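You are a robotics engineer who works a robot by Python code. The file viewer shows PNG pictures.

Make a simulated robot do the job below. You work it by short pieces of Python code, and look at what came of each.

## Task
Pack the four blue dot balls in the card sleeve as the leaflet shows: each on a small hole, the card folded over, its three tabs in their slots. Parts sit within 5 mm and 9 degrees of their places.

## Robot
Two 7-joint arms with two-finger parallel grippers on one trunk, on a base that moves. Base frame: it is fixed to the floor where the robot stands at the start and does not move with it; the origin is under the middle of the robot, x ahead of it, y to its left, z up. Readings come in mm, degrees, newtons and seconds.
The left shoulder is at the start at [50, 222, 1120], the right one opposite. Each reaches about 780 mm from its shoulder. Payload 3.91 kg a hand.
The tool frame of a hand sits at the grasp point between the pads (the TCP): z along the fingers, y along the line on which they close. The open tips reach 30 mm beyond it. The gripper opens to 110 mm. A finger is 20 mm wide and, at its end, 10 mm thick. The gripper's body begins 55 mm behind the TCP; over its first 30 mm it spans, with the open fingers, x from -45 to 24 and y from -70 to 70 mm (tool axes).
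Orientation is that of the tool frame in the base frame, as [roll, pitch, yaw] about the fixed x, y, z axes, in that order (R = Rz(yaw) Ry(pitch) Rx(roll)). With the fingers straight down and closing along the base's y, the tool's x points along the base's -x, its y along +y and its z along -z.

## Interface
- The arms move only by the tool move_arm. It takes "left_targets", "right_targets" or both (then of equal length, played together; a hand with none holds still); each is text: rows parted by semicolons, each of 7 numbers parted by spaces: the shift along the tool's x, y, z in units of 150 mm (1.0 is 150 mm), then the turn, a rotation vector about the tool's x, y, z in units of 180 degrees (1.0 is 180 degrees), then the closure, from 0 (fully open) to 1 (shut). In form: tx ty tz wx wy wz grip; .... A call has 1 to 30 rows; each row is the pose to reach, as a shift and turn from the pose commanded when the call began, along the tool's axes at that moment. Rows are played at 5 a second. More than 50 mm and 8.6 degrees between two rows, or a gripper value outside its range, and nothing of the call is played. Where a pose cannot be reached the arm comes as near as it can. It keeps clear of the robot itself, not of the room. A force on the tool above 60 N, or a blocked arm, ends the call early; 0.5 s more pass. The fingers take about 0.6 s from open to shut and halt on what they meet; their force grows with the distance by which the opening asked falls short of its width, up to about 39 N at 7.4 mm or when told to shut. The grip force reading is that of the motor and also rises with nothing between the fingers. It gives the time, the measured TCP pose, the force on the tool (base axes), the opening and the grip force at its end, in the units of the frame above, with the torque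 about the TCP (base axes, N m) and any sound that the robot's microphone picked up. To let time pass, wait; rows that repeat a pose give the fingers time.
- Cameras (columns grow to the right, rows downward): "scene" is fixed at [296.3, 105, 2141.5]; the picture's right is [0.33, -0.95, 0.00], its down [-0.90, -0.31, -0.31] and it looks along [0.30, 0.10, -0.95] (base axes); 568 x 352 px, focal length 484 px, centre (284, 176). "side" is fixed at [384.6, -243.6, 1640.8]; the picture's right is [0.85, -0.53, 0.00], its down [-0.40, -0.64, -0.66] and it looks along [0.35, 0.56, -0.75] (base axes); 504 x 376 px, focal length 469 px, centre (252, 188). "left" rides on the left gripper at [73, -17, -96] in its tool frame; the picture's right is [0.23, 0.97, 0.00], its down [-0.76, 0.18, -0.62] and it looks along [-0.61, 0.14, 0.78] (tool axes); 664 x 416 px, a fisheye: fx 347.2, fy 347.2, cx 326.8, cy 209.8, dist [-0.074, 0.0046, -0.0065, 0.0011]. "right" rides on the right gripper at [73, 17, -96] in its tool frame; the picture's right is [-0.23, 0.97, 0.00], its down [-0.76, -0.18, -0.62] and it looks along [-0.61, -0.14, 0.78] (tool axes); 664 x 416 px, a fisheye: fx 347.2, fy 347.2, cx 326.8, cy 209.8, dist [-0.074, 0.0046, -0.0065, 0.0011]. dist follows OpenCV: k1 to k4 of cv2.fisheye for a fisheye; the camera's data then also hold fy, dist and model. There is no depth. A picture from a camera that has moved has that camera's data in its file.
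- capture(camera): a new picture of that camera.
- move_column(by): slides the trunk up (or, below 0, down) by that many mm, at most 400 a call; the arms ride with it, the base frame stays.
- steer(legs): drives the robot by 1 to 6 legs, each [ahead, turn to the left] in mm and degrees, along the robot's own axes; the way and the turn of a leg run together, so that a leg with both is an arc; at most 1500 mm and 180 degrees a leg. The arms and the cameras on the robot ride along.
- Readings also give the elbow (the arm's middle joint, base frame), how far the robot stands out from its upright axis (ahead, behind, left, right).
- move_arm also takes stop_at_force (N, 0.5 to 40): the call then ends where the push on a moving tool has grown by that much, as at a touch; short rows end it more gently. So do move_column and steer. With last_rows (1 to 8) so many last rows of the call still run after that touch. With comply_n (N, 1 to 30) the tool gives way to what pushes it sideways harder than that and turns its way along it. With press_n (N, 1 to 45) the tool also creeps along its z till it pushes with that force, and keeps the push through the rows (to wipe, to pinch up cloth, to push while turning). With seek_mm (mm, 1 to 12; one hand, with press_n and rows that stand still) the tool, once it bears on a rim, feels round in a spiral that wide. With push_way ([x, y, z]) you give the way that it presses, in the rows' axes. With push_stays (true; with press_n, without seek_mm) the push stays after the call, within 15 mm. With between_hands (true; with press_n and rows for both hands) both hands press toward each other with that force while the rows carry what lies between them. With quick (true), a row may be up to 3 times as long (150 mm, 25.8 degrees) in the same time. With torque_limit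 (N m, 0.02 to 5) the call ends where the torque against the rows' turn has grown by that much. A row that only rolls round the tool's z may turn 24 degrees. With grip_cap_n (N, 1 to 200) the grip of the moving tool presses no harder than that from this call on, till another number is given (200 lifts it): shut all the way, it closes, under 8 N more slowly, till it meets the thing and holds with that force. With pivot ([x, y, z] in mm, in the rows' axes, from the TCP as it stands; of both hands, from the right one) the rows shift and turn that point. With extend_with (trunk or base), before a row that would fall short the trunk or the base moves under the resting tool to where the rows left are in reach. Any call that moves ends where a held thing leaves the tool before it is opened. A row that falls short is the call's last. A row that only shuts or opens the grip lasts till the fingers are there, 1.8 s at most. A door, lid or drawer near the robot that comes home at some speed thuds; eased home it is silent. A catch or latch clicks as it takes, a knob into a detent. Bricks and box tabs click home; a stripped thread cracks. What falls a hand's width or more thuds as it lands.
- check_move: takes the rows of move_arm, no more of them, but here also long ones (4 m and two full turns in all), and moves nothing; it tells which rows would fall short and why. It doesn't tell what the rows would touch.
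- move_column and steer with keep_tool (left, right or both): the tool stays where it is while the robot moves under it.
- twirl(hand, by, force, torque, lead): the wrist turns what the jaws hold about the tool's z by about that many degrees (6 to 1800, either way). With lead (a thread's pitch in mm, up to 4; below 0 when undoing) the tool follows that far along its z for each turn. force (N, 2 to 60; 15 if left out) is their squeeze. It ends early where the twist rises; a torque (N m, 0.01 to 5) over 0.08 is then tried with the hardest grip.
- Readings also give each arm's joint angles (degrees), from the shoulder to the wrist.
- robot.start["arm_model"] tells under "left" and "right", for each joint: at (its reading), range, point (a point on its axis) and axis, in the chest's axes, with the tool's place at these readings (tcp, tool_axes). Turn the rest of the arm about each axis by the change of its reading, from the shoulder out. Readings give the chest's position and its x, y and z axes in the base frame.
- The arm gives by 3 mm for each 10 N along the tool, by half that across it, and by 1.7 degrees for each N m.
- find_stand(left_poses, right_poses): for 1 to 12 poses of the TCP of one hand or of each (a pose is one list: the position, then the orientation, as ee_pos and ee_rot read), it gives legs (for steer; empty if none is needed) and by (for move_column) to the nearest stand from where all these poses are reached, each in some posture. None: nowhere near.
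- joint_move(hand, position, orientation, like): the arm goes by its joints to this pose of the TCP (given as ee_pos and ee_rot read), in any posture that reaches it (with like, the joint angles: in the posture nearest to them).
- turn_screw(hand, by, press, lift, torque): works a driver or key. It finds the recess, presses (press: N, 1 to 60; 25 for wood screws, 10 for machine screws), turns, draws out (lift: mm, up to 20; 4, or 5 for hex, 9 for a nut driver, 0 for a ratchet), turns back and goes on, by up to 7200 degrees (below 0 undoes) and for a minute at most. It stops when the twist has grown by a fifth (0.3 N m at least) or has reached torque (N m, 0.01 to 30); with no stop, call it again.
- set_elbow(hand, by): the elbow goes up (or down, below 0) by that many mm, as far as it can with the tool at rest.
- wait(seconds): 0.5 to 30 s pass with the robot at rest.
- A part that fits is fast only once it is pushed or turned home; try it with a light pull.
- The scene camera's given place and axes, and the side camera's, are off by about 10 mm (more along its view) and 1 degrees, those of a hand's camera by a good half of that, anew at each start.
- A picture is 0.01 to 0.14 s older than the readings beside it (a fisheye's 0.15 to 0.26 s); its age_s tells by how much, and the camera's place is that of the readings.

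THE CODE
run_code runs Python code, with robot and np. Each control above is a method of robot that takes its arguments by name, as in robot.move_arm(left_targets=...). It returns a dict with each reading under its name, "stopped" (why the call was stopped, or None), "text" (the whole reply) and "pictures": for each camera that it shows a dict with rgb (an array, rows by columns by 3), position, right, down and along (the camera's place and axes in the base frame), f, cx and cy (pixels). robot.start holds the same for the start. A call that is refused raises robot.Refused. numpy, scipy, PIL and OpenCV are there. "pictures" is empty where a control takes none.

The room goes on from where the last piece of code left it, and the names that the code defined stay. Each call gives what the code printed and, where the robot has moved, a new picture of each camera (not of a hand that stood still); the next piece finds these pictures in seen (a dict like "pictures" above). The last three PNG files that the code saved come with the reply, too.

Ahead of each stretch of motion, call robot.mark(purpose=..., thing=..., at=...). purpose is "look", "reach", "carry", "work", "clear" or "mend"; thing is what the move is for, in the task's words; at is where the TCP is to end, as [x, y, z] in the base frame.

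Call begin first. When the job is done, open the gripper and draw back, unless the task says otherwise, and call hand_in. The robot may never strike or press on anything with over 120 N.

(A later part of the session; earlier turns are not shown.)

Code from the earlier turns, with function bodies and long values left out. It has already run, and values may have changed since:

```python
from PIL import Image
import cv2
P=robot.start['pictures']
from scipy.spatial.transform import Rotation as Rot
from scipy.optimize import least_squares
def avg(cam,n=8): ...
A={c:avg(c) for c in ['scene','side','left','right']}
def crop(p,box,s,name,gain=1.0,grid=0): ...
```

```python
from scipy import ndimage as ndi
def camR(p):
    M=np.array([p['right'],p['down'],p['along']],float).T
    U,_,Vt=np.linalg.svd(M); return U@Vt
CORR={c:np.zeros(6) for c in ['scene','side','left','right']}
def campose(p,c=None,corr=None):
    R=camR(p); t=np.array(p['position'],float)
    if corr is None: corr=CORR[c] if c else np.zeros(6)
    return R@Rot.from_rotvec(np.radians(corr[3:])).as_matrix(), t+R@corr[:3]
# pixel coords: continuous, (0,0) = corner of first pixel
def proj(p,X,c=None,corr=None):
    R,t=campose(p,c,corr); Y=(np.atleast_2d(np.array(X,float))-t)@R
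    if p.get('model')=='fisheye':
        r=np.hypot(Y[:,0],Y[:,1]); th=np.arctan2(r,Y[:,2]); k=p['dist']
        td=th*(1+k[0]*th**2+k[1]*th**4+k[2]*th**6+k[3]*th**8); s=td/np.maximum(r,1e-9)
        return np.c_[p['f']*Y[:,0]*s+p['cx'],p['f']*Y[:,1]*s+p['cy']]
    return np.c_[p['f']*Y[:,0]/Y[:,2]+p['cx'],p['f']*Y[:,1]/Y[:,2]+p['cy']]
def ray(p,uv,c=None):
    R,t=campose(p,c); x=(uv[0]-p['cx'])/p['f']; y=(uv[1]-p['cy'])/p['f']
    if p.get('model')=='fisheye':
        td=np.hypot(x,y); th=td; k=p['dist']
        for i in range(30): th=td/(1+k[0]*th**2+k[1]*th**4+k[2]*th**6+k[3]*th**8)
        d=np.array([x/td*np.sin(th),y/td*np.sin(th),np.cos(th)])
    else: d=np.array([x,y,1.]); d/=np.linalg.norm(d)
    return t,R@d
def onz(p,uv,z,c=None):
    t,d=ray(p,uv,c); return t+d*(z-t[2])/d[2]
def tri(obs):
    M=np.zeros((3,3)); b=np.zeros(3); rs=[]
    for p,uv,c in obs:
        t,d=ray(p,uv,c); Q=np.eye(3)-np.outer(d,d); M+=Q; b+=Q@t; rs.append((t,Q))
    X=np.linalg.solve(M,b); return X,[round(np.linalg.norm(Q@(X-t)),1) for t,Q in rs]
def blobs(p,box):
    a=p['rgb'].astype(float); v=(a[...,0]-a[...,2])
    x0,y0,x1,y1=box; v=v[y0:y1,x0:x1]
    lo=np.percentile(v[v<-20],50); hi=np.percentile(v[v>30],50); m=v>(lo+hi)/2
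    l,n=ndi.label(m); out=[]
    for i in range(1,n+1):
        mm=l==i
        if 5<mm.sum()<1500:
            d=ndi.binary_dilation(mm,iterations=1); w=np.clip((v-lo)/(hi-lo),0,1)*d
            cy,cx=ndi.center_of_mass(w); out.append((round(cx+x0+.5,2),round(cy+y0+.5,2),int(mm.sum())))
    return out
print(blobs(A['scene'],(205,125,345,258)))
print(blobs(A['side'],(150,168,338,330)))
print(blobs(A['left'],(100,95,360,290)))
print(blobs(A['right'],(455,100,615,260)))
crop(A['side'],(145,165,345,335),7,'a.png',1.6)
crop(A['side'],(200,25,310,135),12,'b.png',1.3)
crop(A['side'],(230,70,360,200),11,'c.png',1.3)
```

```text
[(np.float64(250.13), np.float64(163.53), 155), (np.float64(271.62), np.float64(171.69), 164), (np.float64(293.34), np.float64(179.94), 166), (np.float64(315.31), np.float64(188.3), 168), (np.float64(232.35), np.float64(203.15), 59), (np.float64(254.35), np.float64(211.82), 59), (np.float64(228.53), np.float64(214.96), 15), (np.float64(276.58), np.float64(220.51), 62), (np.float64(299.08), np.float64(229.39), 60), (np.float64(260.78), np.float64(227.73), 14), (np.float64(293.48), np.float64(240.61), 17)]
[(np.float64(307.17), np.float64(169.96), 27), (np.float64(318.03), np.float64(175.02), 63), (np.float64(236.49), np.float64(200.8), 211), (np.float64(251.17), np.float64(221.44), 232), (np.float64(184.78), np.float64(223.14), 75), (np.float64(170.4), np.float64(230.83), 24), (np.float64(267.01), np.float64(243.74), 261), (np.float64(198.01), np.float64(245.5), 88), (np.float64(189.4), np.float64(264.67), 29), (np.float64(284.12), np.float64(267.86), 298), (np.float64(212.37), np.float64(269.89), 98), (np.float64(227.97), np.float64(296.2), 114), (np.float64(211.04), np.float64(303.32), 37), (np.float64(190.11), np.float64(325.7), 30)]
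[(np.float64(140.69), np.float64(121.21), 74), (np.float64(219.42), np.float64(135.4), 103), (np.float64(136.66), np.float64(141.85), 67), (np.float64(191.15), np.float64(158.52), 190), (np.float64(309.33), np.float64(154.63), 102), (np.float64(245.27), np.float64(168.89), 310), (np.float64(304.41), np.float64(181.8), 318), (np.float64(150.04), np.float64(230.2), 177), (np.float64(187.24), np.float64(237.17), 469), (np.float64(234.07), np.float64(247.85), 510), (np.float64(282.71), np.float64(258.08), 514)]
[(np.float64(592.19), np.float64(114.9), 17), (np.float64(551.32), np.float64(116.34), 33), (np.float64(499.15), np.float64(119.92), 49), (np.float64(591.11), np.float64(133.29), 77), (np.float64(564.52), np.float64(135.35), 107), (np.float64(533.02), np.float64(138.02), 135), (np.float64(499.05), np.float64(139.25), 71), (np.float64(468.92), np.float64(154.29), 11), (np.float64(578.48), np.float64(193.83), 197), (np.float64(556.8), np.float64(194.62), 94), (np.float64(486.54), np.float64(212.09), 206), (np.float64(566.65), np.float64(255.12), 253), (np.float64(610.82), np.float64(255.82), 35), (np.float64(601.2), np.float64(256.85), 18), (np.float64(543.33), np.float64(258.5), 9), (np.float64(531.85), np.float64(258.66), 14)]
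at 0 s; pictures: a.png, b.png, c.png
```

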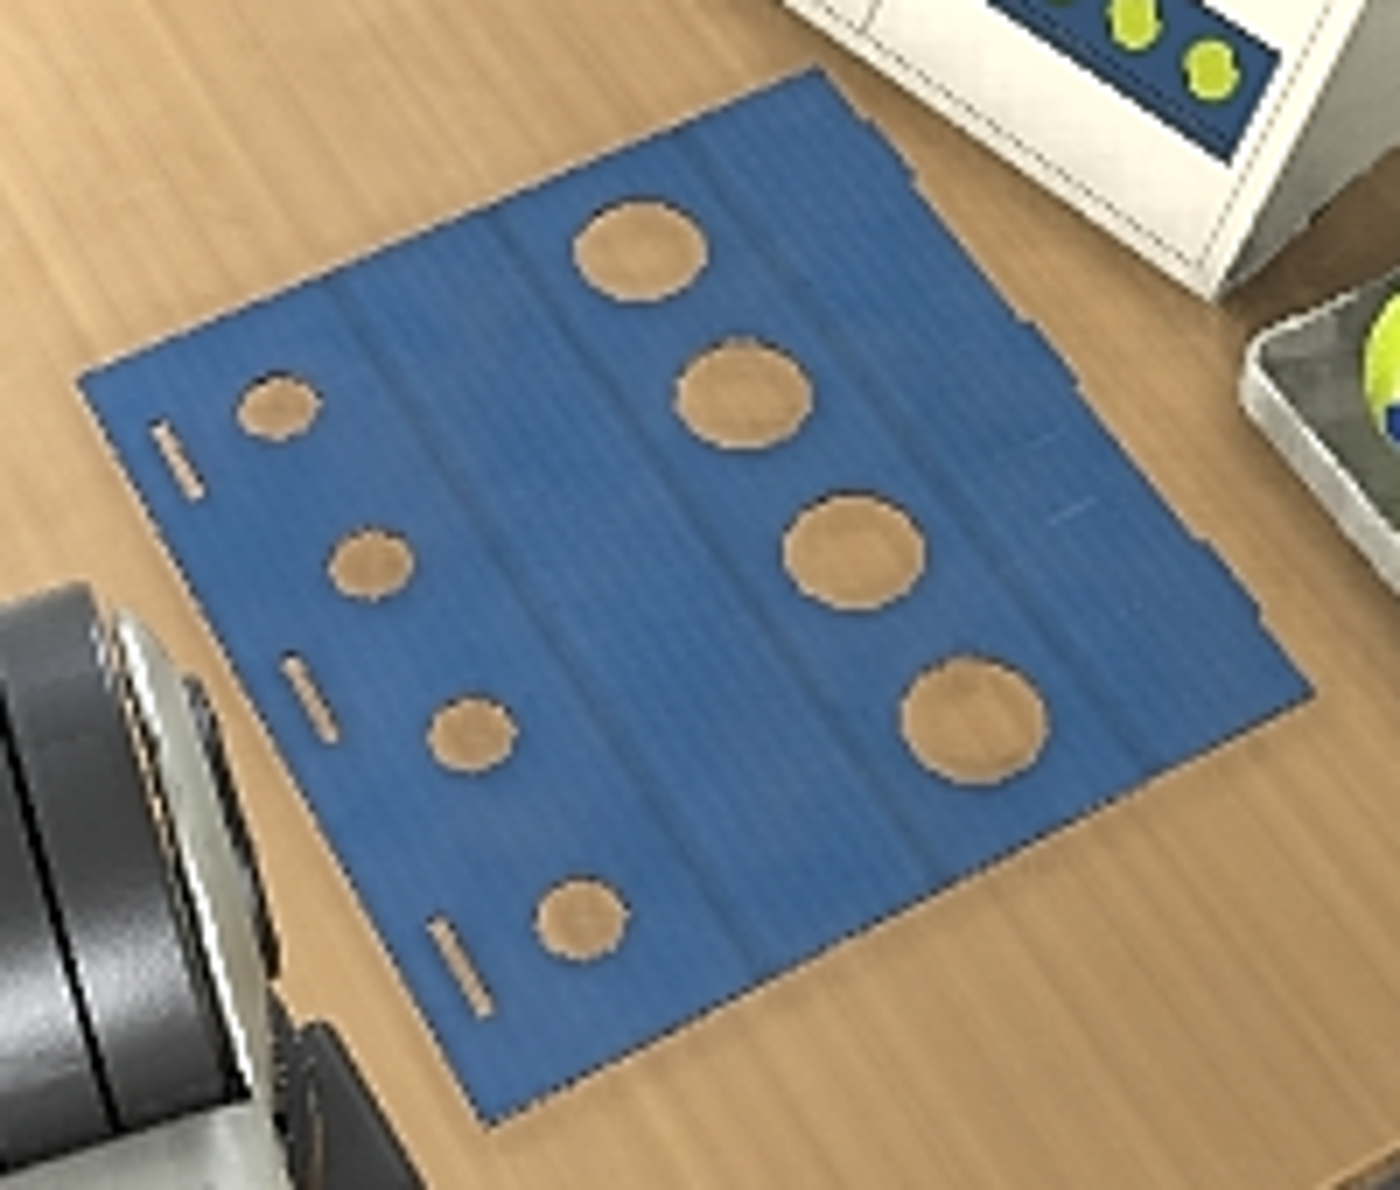

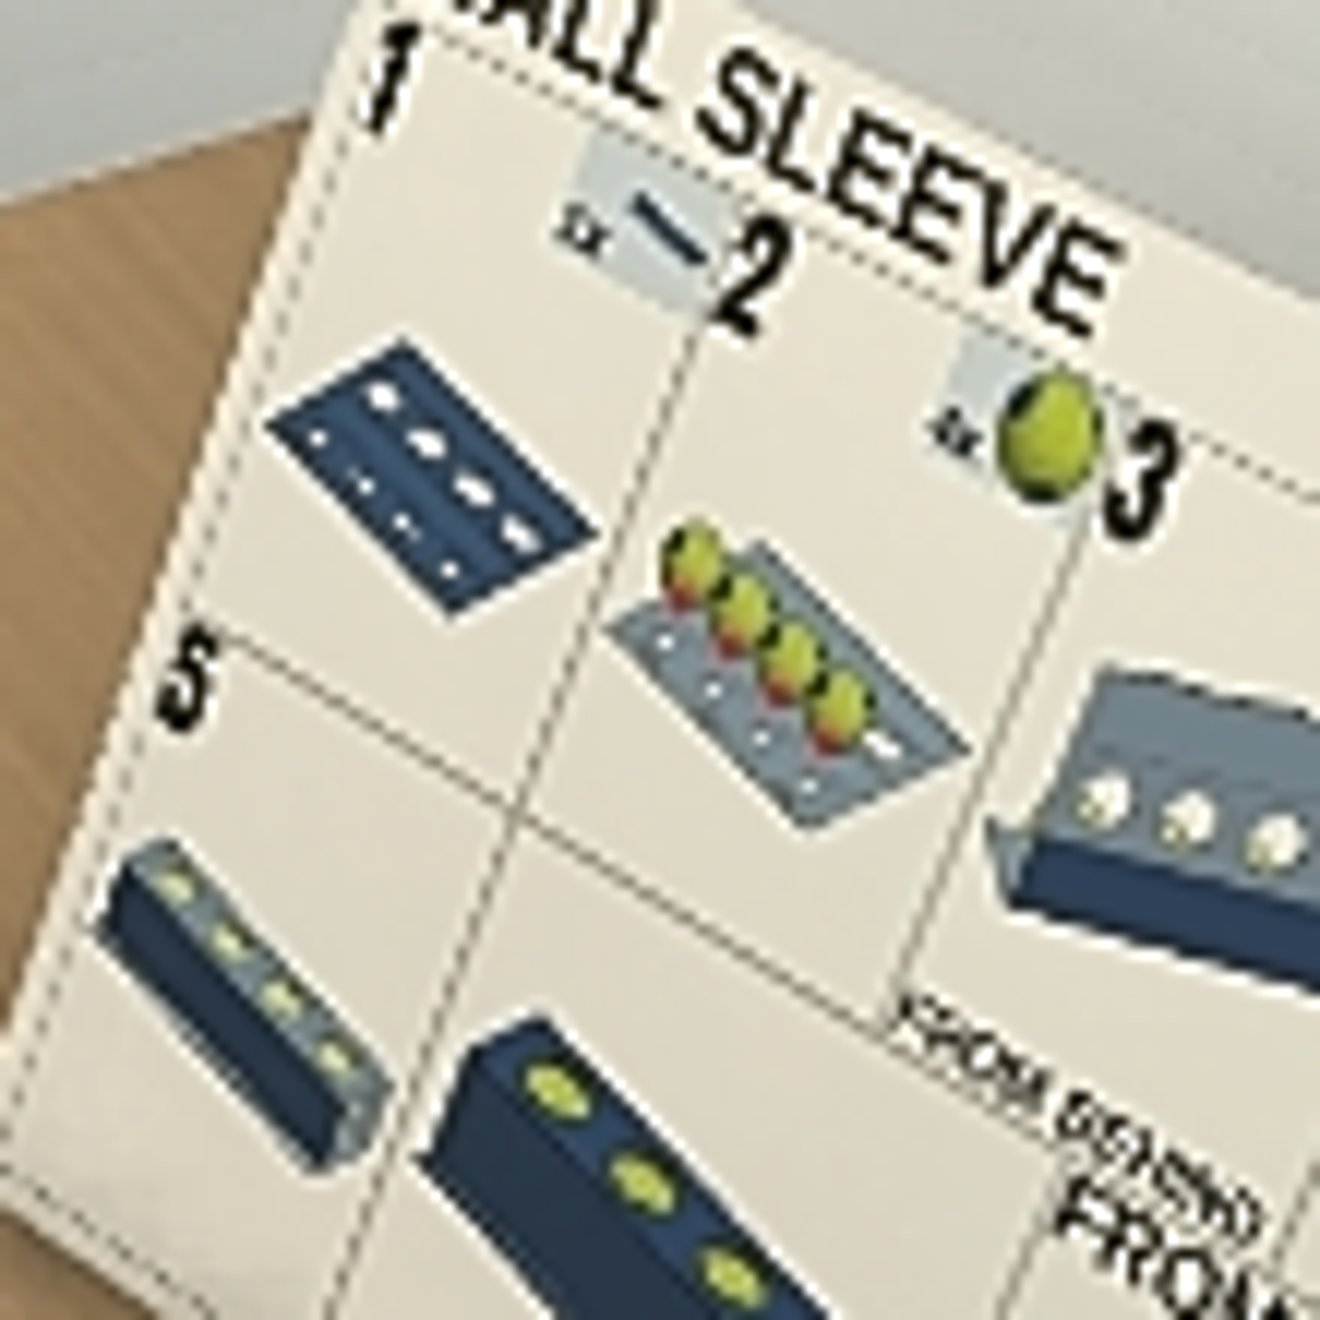

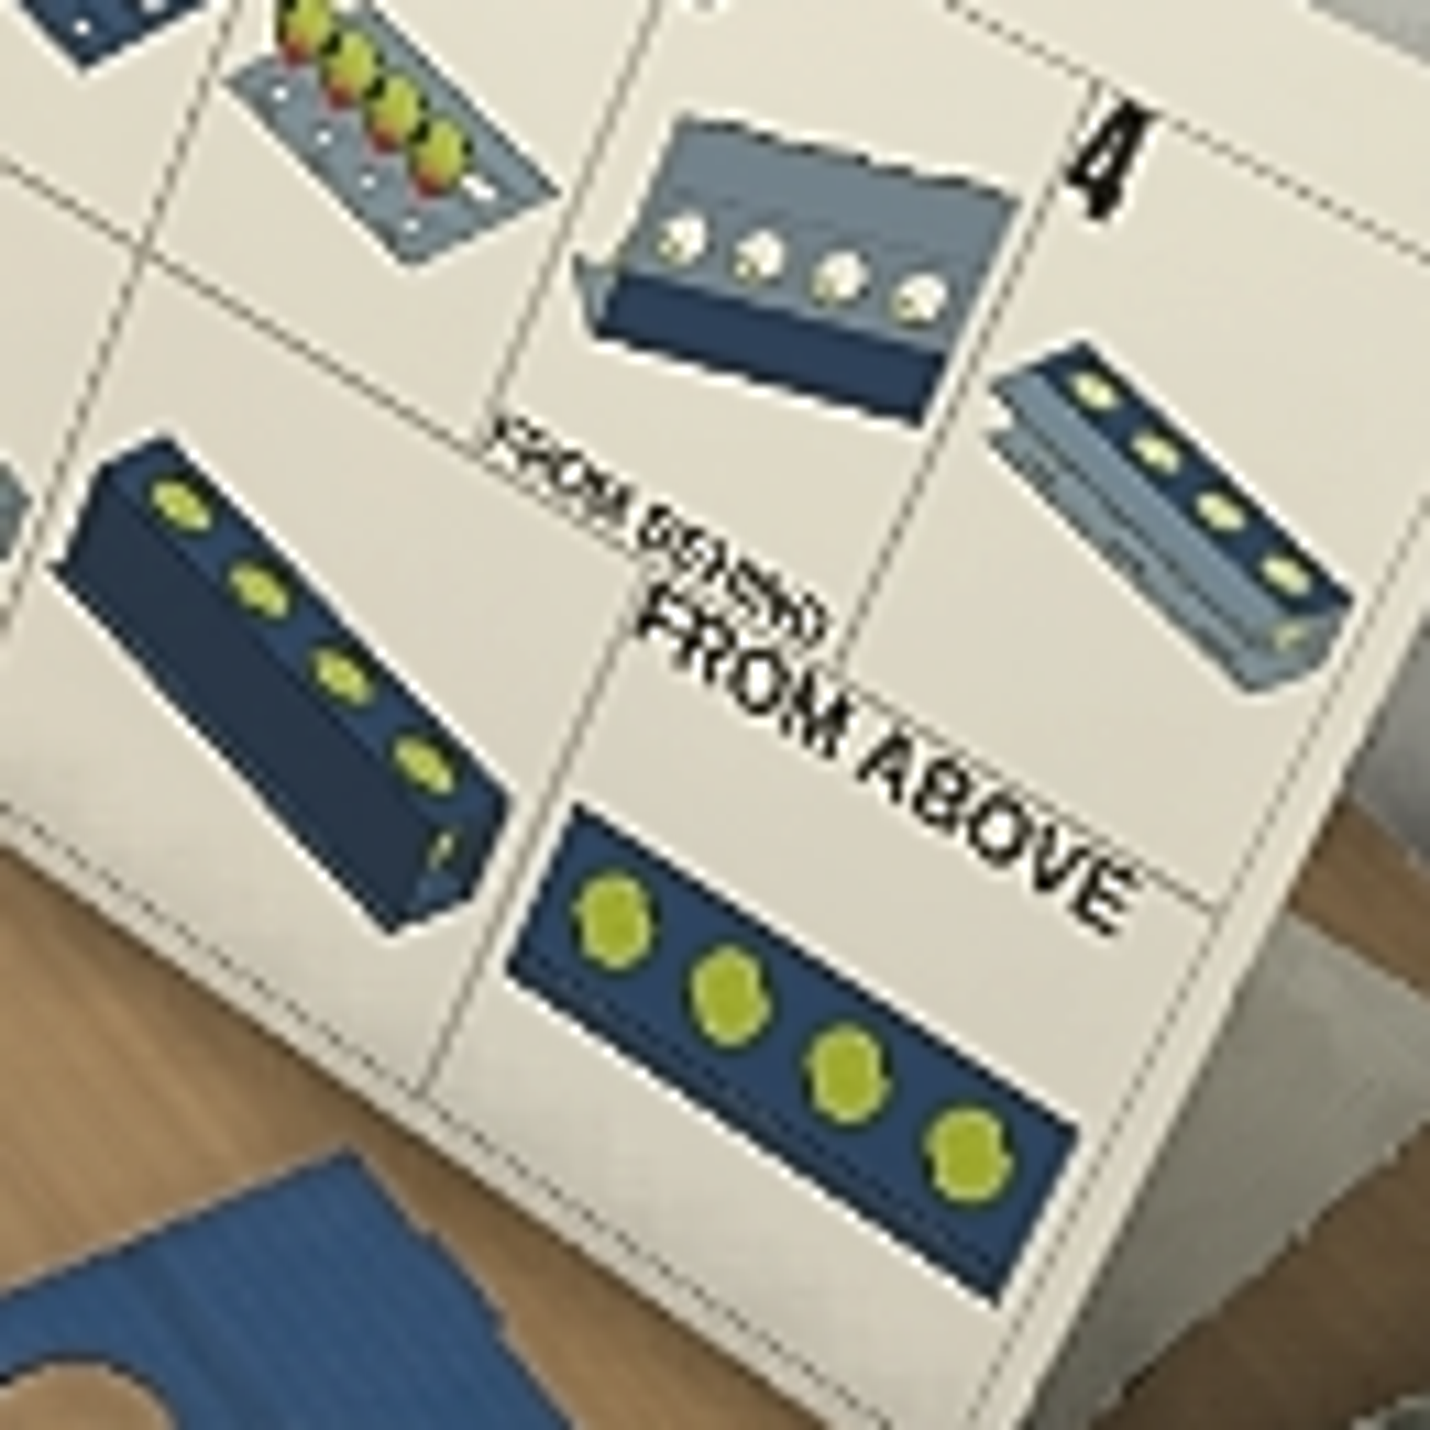

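```python
np.set_printoptions(precision=1,suppress=True,linewidth=160)
O={'scene':dict(b0=(250.13,163.53),b1=(271.62,171.69),b2=(293.34,179.94),b3=(315.31,188.3),s0=(232.35,203.15),s1=(254.35,211.82),s2=(276.58,220.51),s3=(299.08,229.39),t0=(228.53,214.96),t1=(260.78,227.73),t2=(293.48,240.61),FL=(249.3,131.9),FR=(339.6,165.4),NR=(306.6,251.9),
  B0=(344.3,103.3),B1=(371.4,112.9),B2=(334.6,127.6),B3=(362,137.6),LTL=(155,25.7),LTR=(313.1,40.4),LBR=(304.1,133),LBL=(167.4,120)),
 'side':dict(b0=(236.49,200.8),b1=(251.17,221.44),b2=(267.01,243.74),b3=(284.12,267.86),s0=(184.78,223.14),s1=(198.01,245.5),s2=(212.37,269.89),s3=(227.97,296.2),t0=(170.4,230.83),t1=(189.4,264.67),t2=(211.04,303.32),NL=(155.9,219.4),NR=(214.9,326.4),FR=(333,263.6),FL=(262.1,174.1),
  B0=(386.4,202.8),B1=(413,230.4),B2=(355.6,218.2),B3=(381.8,247.4),LTL=(234.5,11.7),LTR=(379,86.2),LBR=(318,208),LBL=(196.8,122.7)),
 'left':dict(t2=(140.69,121.21),t1=(219.42,135.4),t0=(309.33,154.63),s1=(245.27,168.89),s0=(304.41,181.8),b2=(187.24,237.17),b1=(234.07,247.85),b0=(282.71,258.08),NR=(109.8,104.3),NL=(354.8,152)),
 'right':dict(t0=(592.19,114.9),t1=(551.32,116.34),t2=(499.15,119.92),s0=(591.11,133.29),s1=(564.52,135.35),s2=(533.02,138.02),b0=(578.48,193.83),NR=(471.3,112.2),NL=(609,106.5),FR=(464,252.6),FL=(582.1,226.9))}
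VIEWS=[(A[c],c,O[c]) for c in O]
def BA(VIEWS,extra=None):
    names=sorted({n for v in VIEWS for n in v[2] if sum(n in w[2] for w in VIEWS)>1})
    X0=[tri([(p,o[n],c) for p,c,o in VIEWS if n in o])[0] for n in names]
    cams=list(CORR)
    def res(x):
        C={c:x[6*i:6*i+6] for i,c in enumerate(cams)}; X=dict(zip(names,x[24:].reshape(-1,3))); r=[]
        for p,c,o in VIEWS:
            ns=[n for n in o if n in X]
            w=np.array([4 if n[0].islower() else 2 for n in ns])[:,None]
            r+=list(((proj(p,[X[n] for n in ns],corr=C[c])-np.array([o[n] for n in ns]))*w).ravel())
        for c in cams:
            s=np.array([6,6,10,.6,.6,.6]) if c in('scene','side') else np.array([3,3,5,.35,.35,.35])
            r+=list(C[c]/s)
        if extra: r+=list(extra(X,C))
        return np.array(r)
    s=least_squares(res,np.r_[np.concatenate([CORR[c] for c in cams]),np.ravel(X0)])
    for i,c in enumerate(cams): CORR[c]=s.x[6*i:6*i+6]
    print('cost',s.cost,len(s.fun))
    return dict(zip(names,s.x[24:].reshape(-1,3)))
def ex(X,C):
    z=np.array([X[n][2] for n in ['s0','s1','s2','s3','t0','t1','t2']]); return (z-z.mean())/.3
X=BA(VIEWS,ex)
for n in X: print(n,X[n])
for c in CORR: print(c,np.round(CORR[c],2).tolist())
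```

```text
cost 6.159076911479249 163
B0 [976.5 153.  841. ]
B1 [973.1  68.1 840.4]
B2 [892.  156.3 840.3]
B3 [889.4  71.3 838.9]
FL [807.6 394.1 809. ]
FR [797.3 106.9 807.1]
LBL [759.8 639.5 811.9]
LBR [857.8 238.  811. ]
LTL [ 907.   677.2 1066.2]
LTR [1004.8  274.8 1064. ]
NL [535.6 406.1 805.8]
NR [524.6 116.5 806.3]
b0 [714.4 356.3 806.8]
b1 [711.9 288.2 806.6]
b2 [709.3 220.1 806.6]
b3 [706.9 152.2 805.9]
s0 [585.1 361.5 806.7]
s1 [582.5 293.3 806.7]
s2 [579.8 225.2 806.6]
s3 [577.1 157.1 806.6]
t0 [549.5 359.5 806.5]
t1 [545.6 260.3 806.7]
t2 [541.9 161.5 806.5]
scene [-0.66, -0.21, -1.7, -0.03, -0.02, -0.49]
side [-0.7, 3.97, 1.67, -0.4, -0.12, -0.08]
left [0.03, 1.63, 0.11, -0.25, 0.09, -0.11]
right [-0.18, -0.77, -0.38, 0.28, -0.32, 0.02]
at 0 s; pictures: none, as the robot has not moved
```

```python
from PIL import ImageDraw
ZC=806.6
c0=np.mean([X['s%d'%i] for i in range(4)],0); ev=X['s0']-X['s3']; ev[2]=0; ev/=np.linalg.norm(ev); eu=np.array([ev[1],-ev[0],0])
print(c0,np.degrees(np.arctan2(eu[1],eu[0])))
for n in X: print(n,np.array([(X[n]-c0)@eu,(X[n]-c0)@ev,X[n][2]-ZC]))
def rect(p,c,o,e1,e2,r1,r2,s,name,gain=1.3,step=20):
    a=np.arange(r1[0],r1[1],1/s)+.5/s; b=np.arange(r2[1],r2[0],-1/s)-.5/s
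    aa,bb=np.meshgrid(a,b); Pn=o+aa[...,None]*e1+bb[...,None]*e2
    uv=proj(p,Pn.reshape(-1,3),c).reshape(aa.shape+(2,))-.5
    im=cv2.remap(p['rgb'],uv[...,0].astype(np.float32),uv[...,1].astype(np.float32),cv2.INTER_CUBIC)
    arr=im.copy()
    im=Image.fromarray(np.clip(im*gain,0,255).astype(np.uint8)); d=ImageDraw.Draw(im)
    for t in range(int(np.ceil(r1[0]/step))*step,int(r1[1]),step):
        x=(t-r1[0])*s; d.line([(x,0),(x,12)],fill='red'); d.line([(x,im.height-12),(x,im.height)],fill='red'); d.text((x+2,12),str(t),fill='red')
    for t in range(int(np.ceil(r2[0]/step))*step,int(r2[1]),step):
        y=(r2[1]-t)*s; d.line([(0,y),(12,y)],fill='red'); d.text((14,y-5),str(t),fill='red')
    if name: im.save(name)
    return a,b,arr
R_={}
for c,nm in [('side','a.png'),('left','b.png'),('scene',None)]:
    R_[c]=rect(A[c],c,c0,eu,ev,(-80,260),(-165,165),4,nm)
rect(A['scene'],'scene',np.array([0,0,804.]),np.array([1.,0,0]),np.array([0,1.,0]),(300,1150),(-200,750),1.4,'c.png',step=50)
from scipy.signal import find_peaks
for c in R_:
    a,b,arr=R_[c]; m=(b>20)&(b<140)&(abs(b-102)>28)&(abs(b-34)>28)
    pr=arr[m].astype(float).mean(0); g=ndi.gaussian_filter1d(pr.sum(1),3)
    pk,_=find_peaks(-g,prominence=5); print(c,a[pk])
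    v=pr[:,0]-pr[:,2]; print(a[np.where(np.diff(np.sign(v-5)))[0]])
    for v0 in (102,34,0):
        pr=arr[abs(b-v0)<4].astype(float).mean(0); v=pr[:,0]-pr[:,2]; print(v0,a[np.where(np.diff(np.sign(v-5)))[0]])
```

```text
[581.1 259.3 806.7] -2.2452452954076683
B0 [399.2 -90.7  34.4]
B1 [ 399.2 -175.7   33.8]
B2 [314.7 -90.7  33.7]
B3 [ 315.4 -175.8   32.3]
FL [221.  143.6   2.4]
FR [ 222.  -143.8    0.5]
LBL [163.6 386.9   5.3]
LBR [277.3 -10.4   4.4]
LTL [309.2 430.4 259.6]
LTR [422.7  32.1 257.4]
NL [-51.3 144.9  -0.8]
NR [ -50.9 -144.9   -0.3]
b0 [129.3 102.2   0.2]
b1 [129.5  34.1  -0. ]
b2 [129.6 -34.1   0. ]
b3 [ 129.8 -102.    -0.7]
s0 [ -0.  102.3   0.1]
s1 [ 0.  34.1  0.1]
s2 [  0.  -34.1   0. ]
s3 [  -0.  -102.3    0. ]
t0 [-35.5  98.9  -0.1]
t1 [-35.6  -0.4   0.1]
t2 [-35.4 -99.3  -0.1]
side [-56.4 -49.6 -33.6 -25.6 -10.9  34.9  47.6  54.9  62.6  70.1  77.9  85.1  93.6 109.9 140.1 147.4 155.1 164.6 176.6 184.1 191.9 199.1 207.1 219.9 228.9 235.6
 247.6 254.1]
[-51.6 221.9]
102 [-51.6 -38.1 -33.6 -12.1  11.9 108.9 150.4 225.1]
34 [-77.9 -73.1 -51.6 -11.9  11.9 108.6 150.4 221.9]
0 [-71.1 -66.6 -51.4 -37.9 -33.6 224.9]
left [-56.6 -50.6 -32.9  -2.6  35.6  55.6  71.1  94.4 166.6 191.1]
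[-51.6]
102 [-51.6 -38.1 -33.4 -12.1  12.1 109.1 151.1]
34 [-51.6 -11.9  12.1 109.1 151.4]
0 [-51.4 -38.1 -33.4 195.9 196.1 198.6 198.9]
scene [-58.9 -47.1 -10.1  35.6  93.9 165.1 183.6 217.9 234.1 245.6 252.9]
[-51.9 222.1]
102 [-76.9 -51.4 -37.4 -33.9 -12.1  11.9 108.9 150.6 225.1]
34 [-51.4 -51.1 -12.1  11.9 108.9 150.4 221.9]
0 [-50.9 -37.1 -34.1 224.9]
at 0 s; pictures: a.png, b.png, c.png
```

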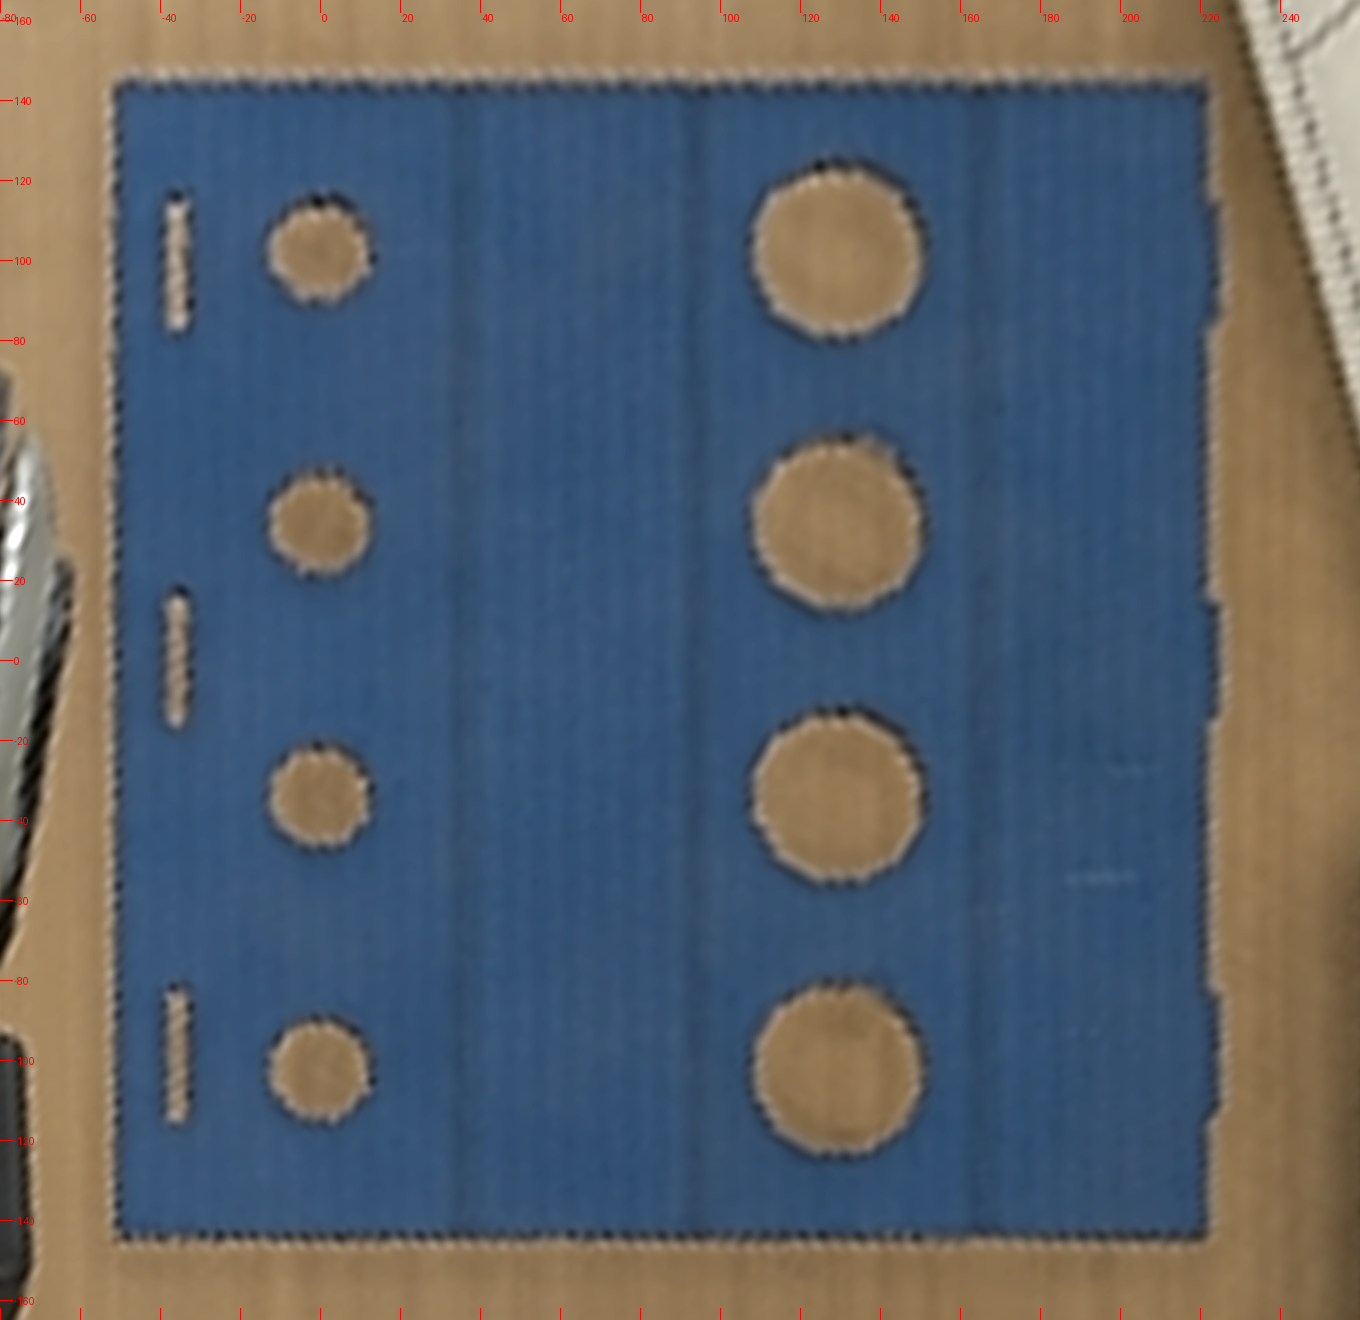

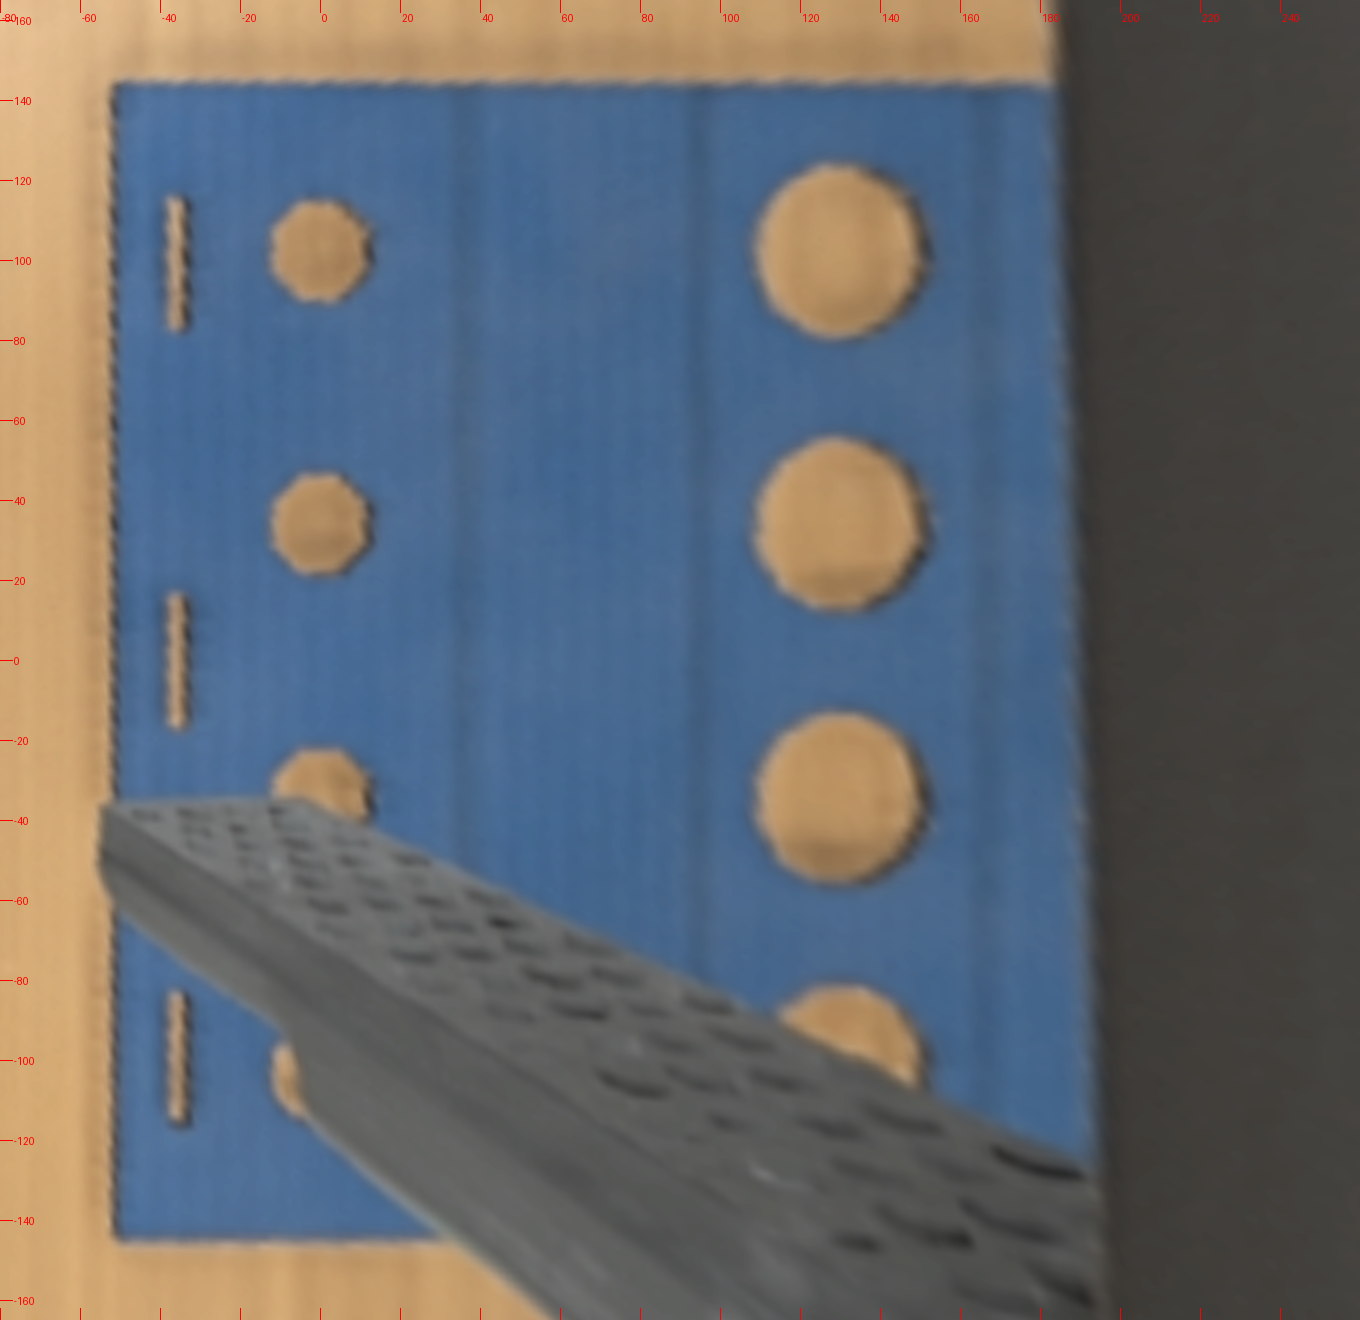

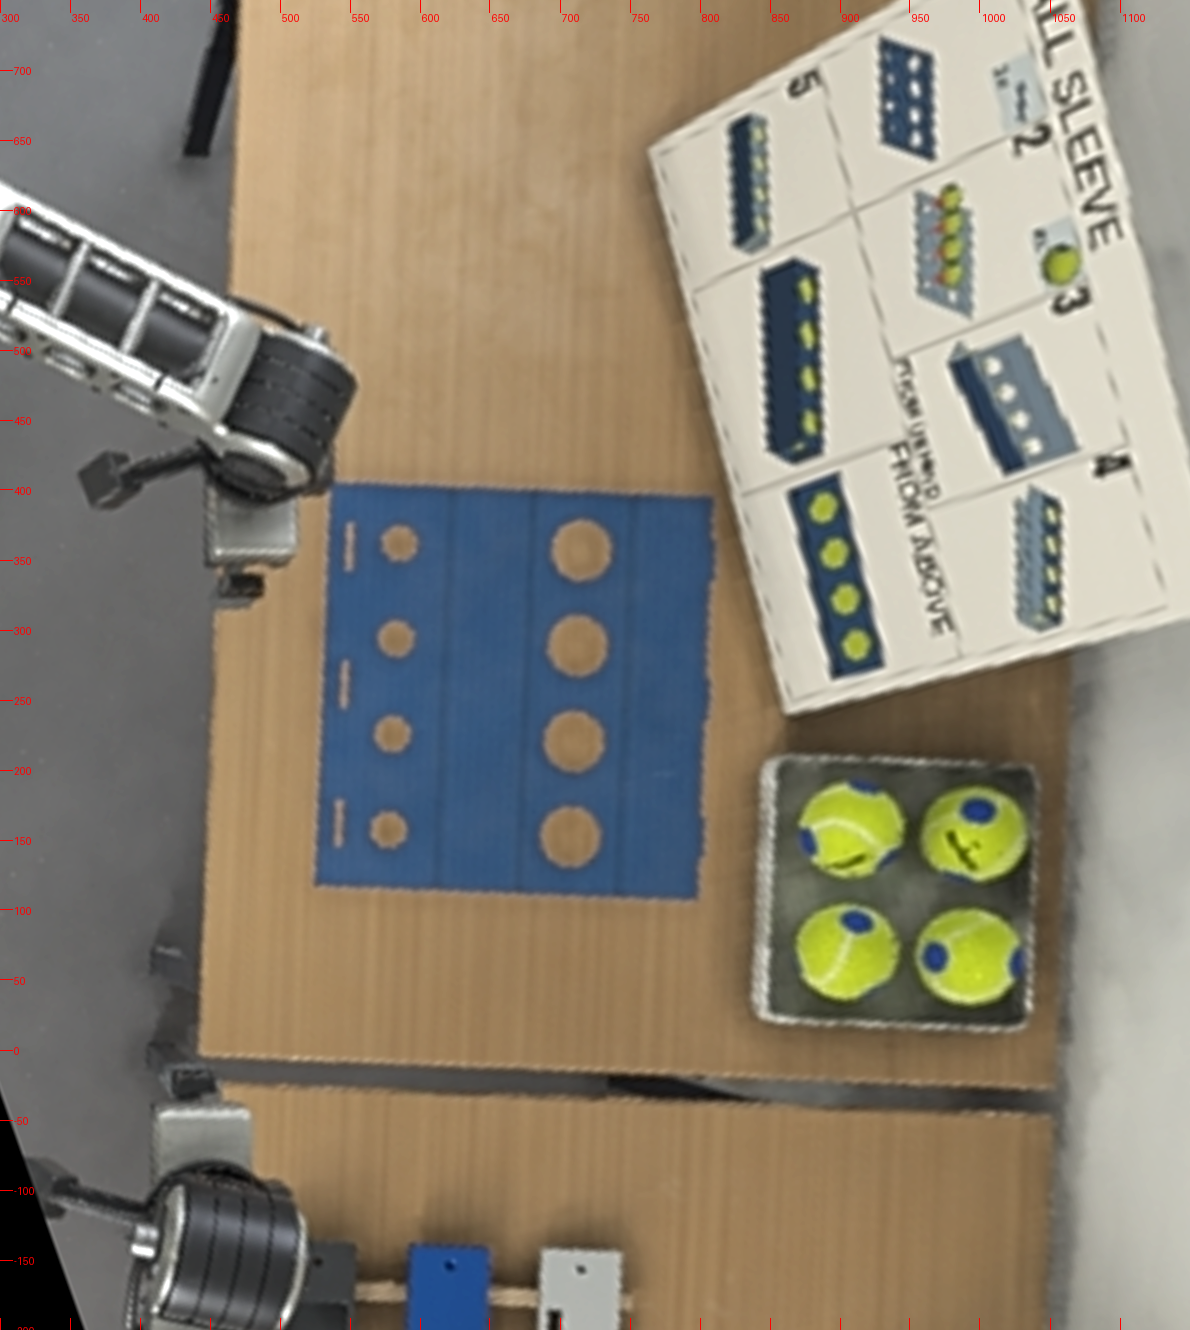

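```python
ex_,ey_,ez_=np.eye(3)
rect(A['right'],'right',np.array([0,0,20.]),ex_,ey_,(200,900),(-500,1200),.7,'a.png',step=100)
rect(A['scene'],'scene',np.array([0,0,20.]),ex_,ey_,(100,900),(-500,1300),.7,'b.png',step=100)
crop(A['side'],(315,175,455,295),9,'c.png',1.4)
def Rdown(yaw,tilt=0,tdir=0):
    # tool x points along base heading 'yaw'; fingers tilt toward heading tdir
    R=Rot.from_euler('xyz',[180,0,yaw],degrees=True)
    ax=np.array([np.sin(np.radians(tdir)),-np.cos(np.radians(tdir)),0])
    return Rot.from_rotvec(ax*np.radians(tilt))*R
def pose(p,R): return [float(v) for v in list(p)+list(R.as_euler('xyz',degrees=True))]
for tilt in (0,20,35,50):
  for yaw in (90,180):
    L=[pose(X['B%d'%i],Rdown(yaw,tilt,0)) for i in range(4)]+[pose(X['s%d'%i]+[0,0,35],Rdown(90)) for i in range(4)]
    print(tilt,yaw,'R',robot.find_stand(right_poses=L)['text'])
    print(tilt,yaw,'L',robot.find_stand(left_poses=L)['text'])
```

```text
0 90 R legs: None
by: None
0 90 L legs: None
by: None
0 180 R legs: None
by: None
0 180 L legs: None
by: None
20 90 R legs: [[0.0, 53.1], [375.0, 0.0], [0.0, -23.1]]
by: -200.0
20 90 L legs: [[150.0, 0.0], [0.0, -60.0]]
by: -100.0
20 180 R legs: [[0.0, 53.1], [375.0, 0.0], [0.0, -23.1]]
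by: -200.0
20 180 L legs: [[150.0, 0.0], [0.0, -60.0]]
by: -100.0
35 90 R legs: [[0.0, 53.1], [375.0, 0.0], [0.0, -23.1]]
by: -200.0
35 90 L legs: [[150.0, 0.0], [0.0, -60.0]]
by: -100.0
35 180 R legs: [[0.0, 53.1], [375.0, 0.0], [0.0, -23.1]]
by: -200.0
35 180 L legs: [[150.0, 0.0], [0.0, -60.0]]
by: -100.0
50 90 R legs: [[0.0, 51.3], [480.2, 0.0], [0.0, -51.3]]
by: -100.0
50 90 L legs: [[150.0, 0.0], [0.0, -60.0]]
by: -100.0
50 180 R legs: [[0.0, 51.3], [480.2, 0.0], [0.0, -51.3]]
by: -100.0
50 180 L legs: [[150.0, 0.0], [0.0, -60.0]]
by: -100.0
at 0 s; pictures: scene, side, a.png, b.png, c.png
```

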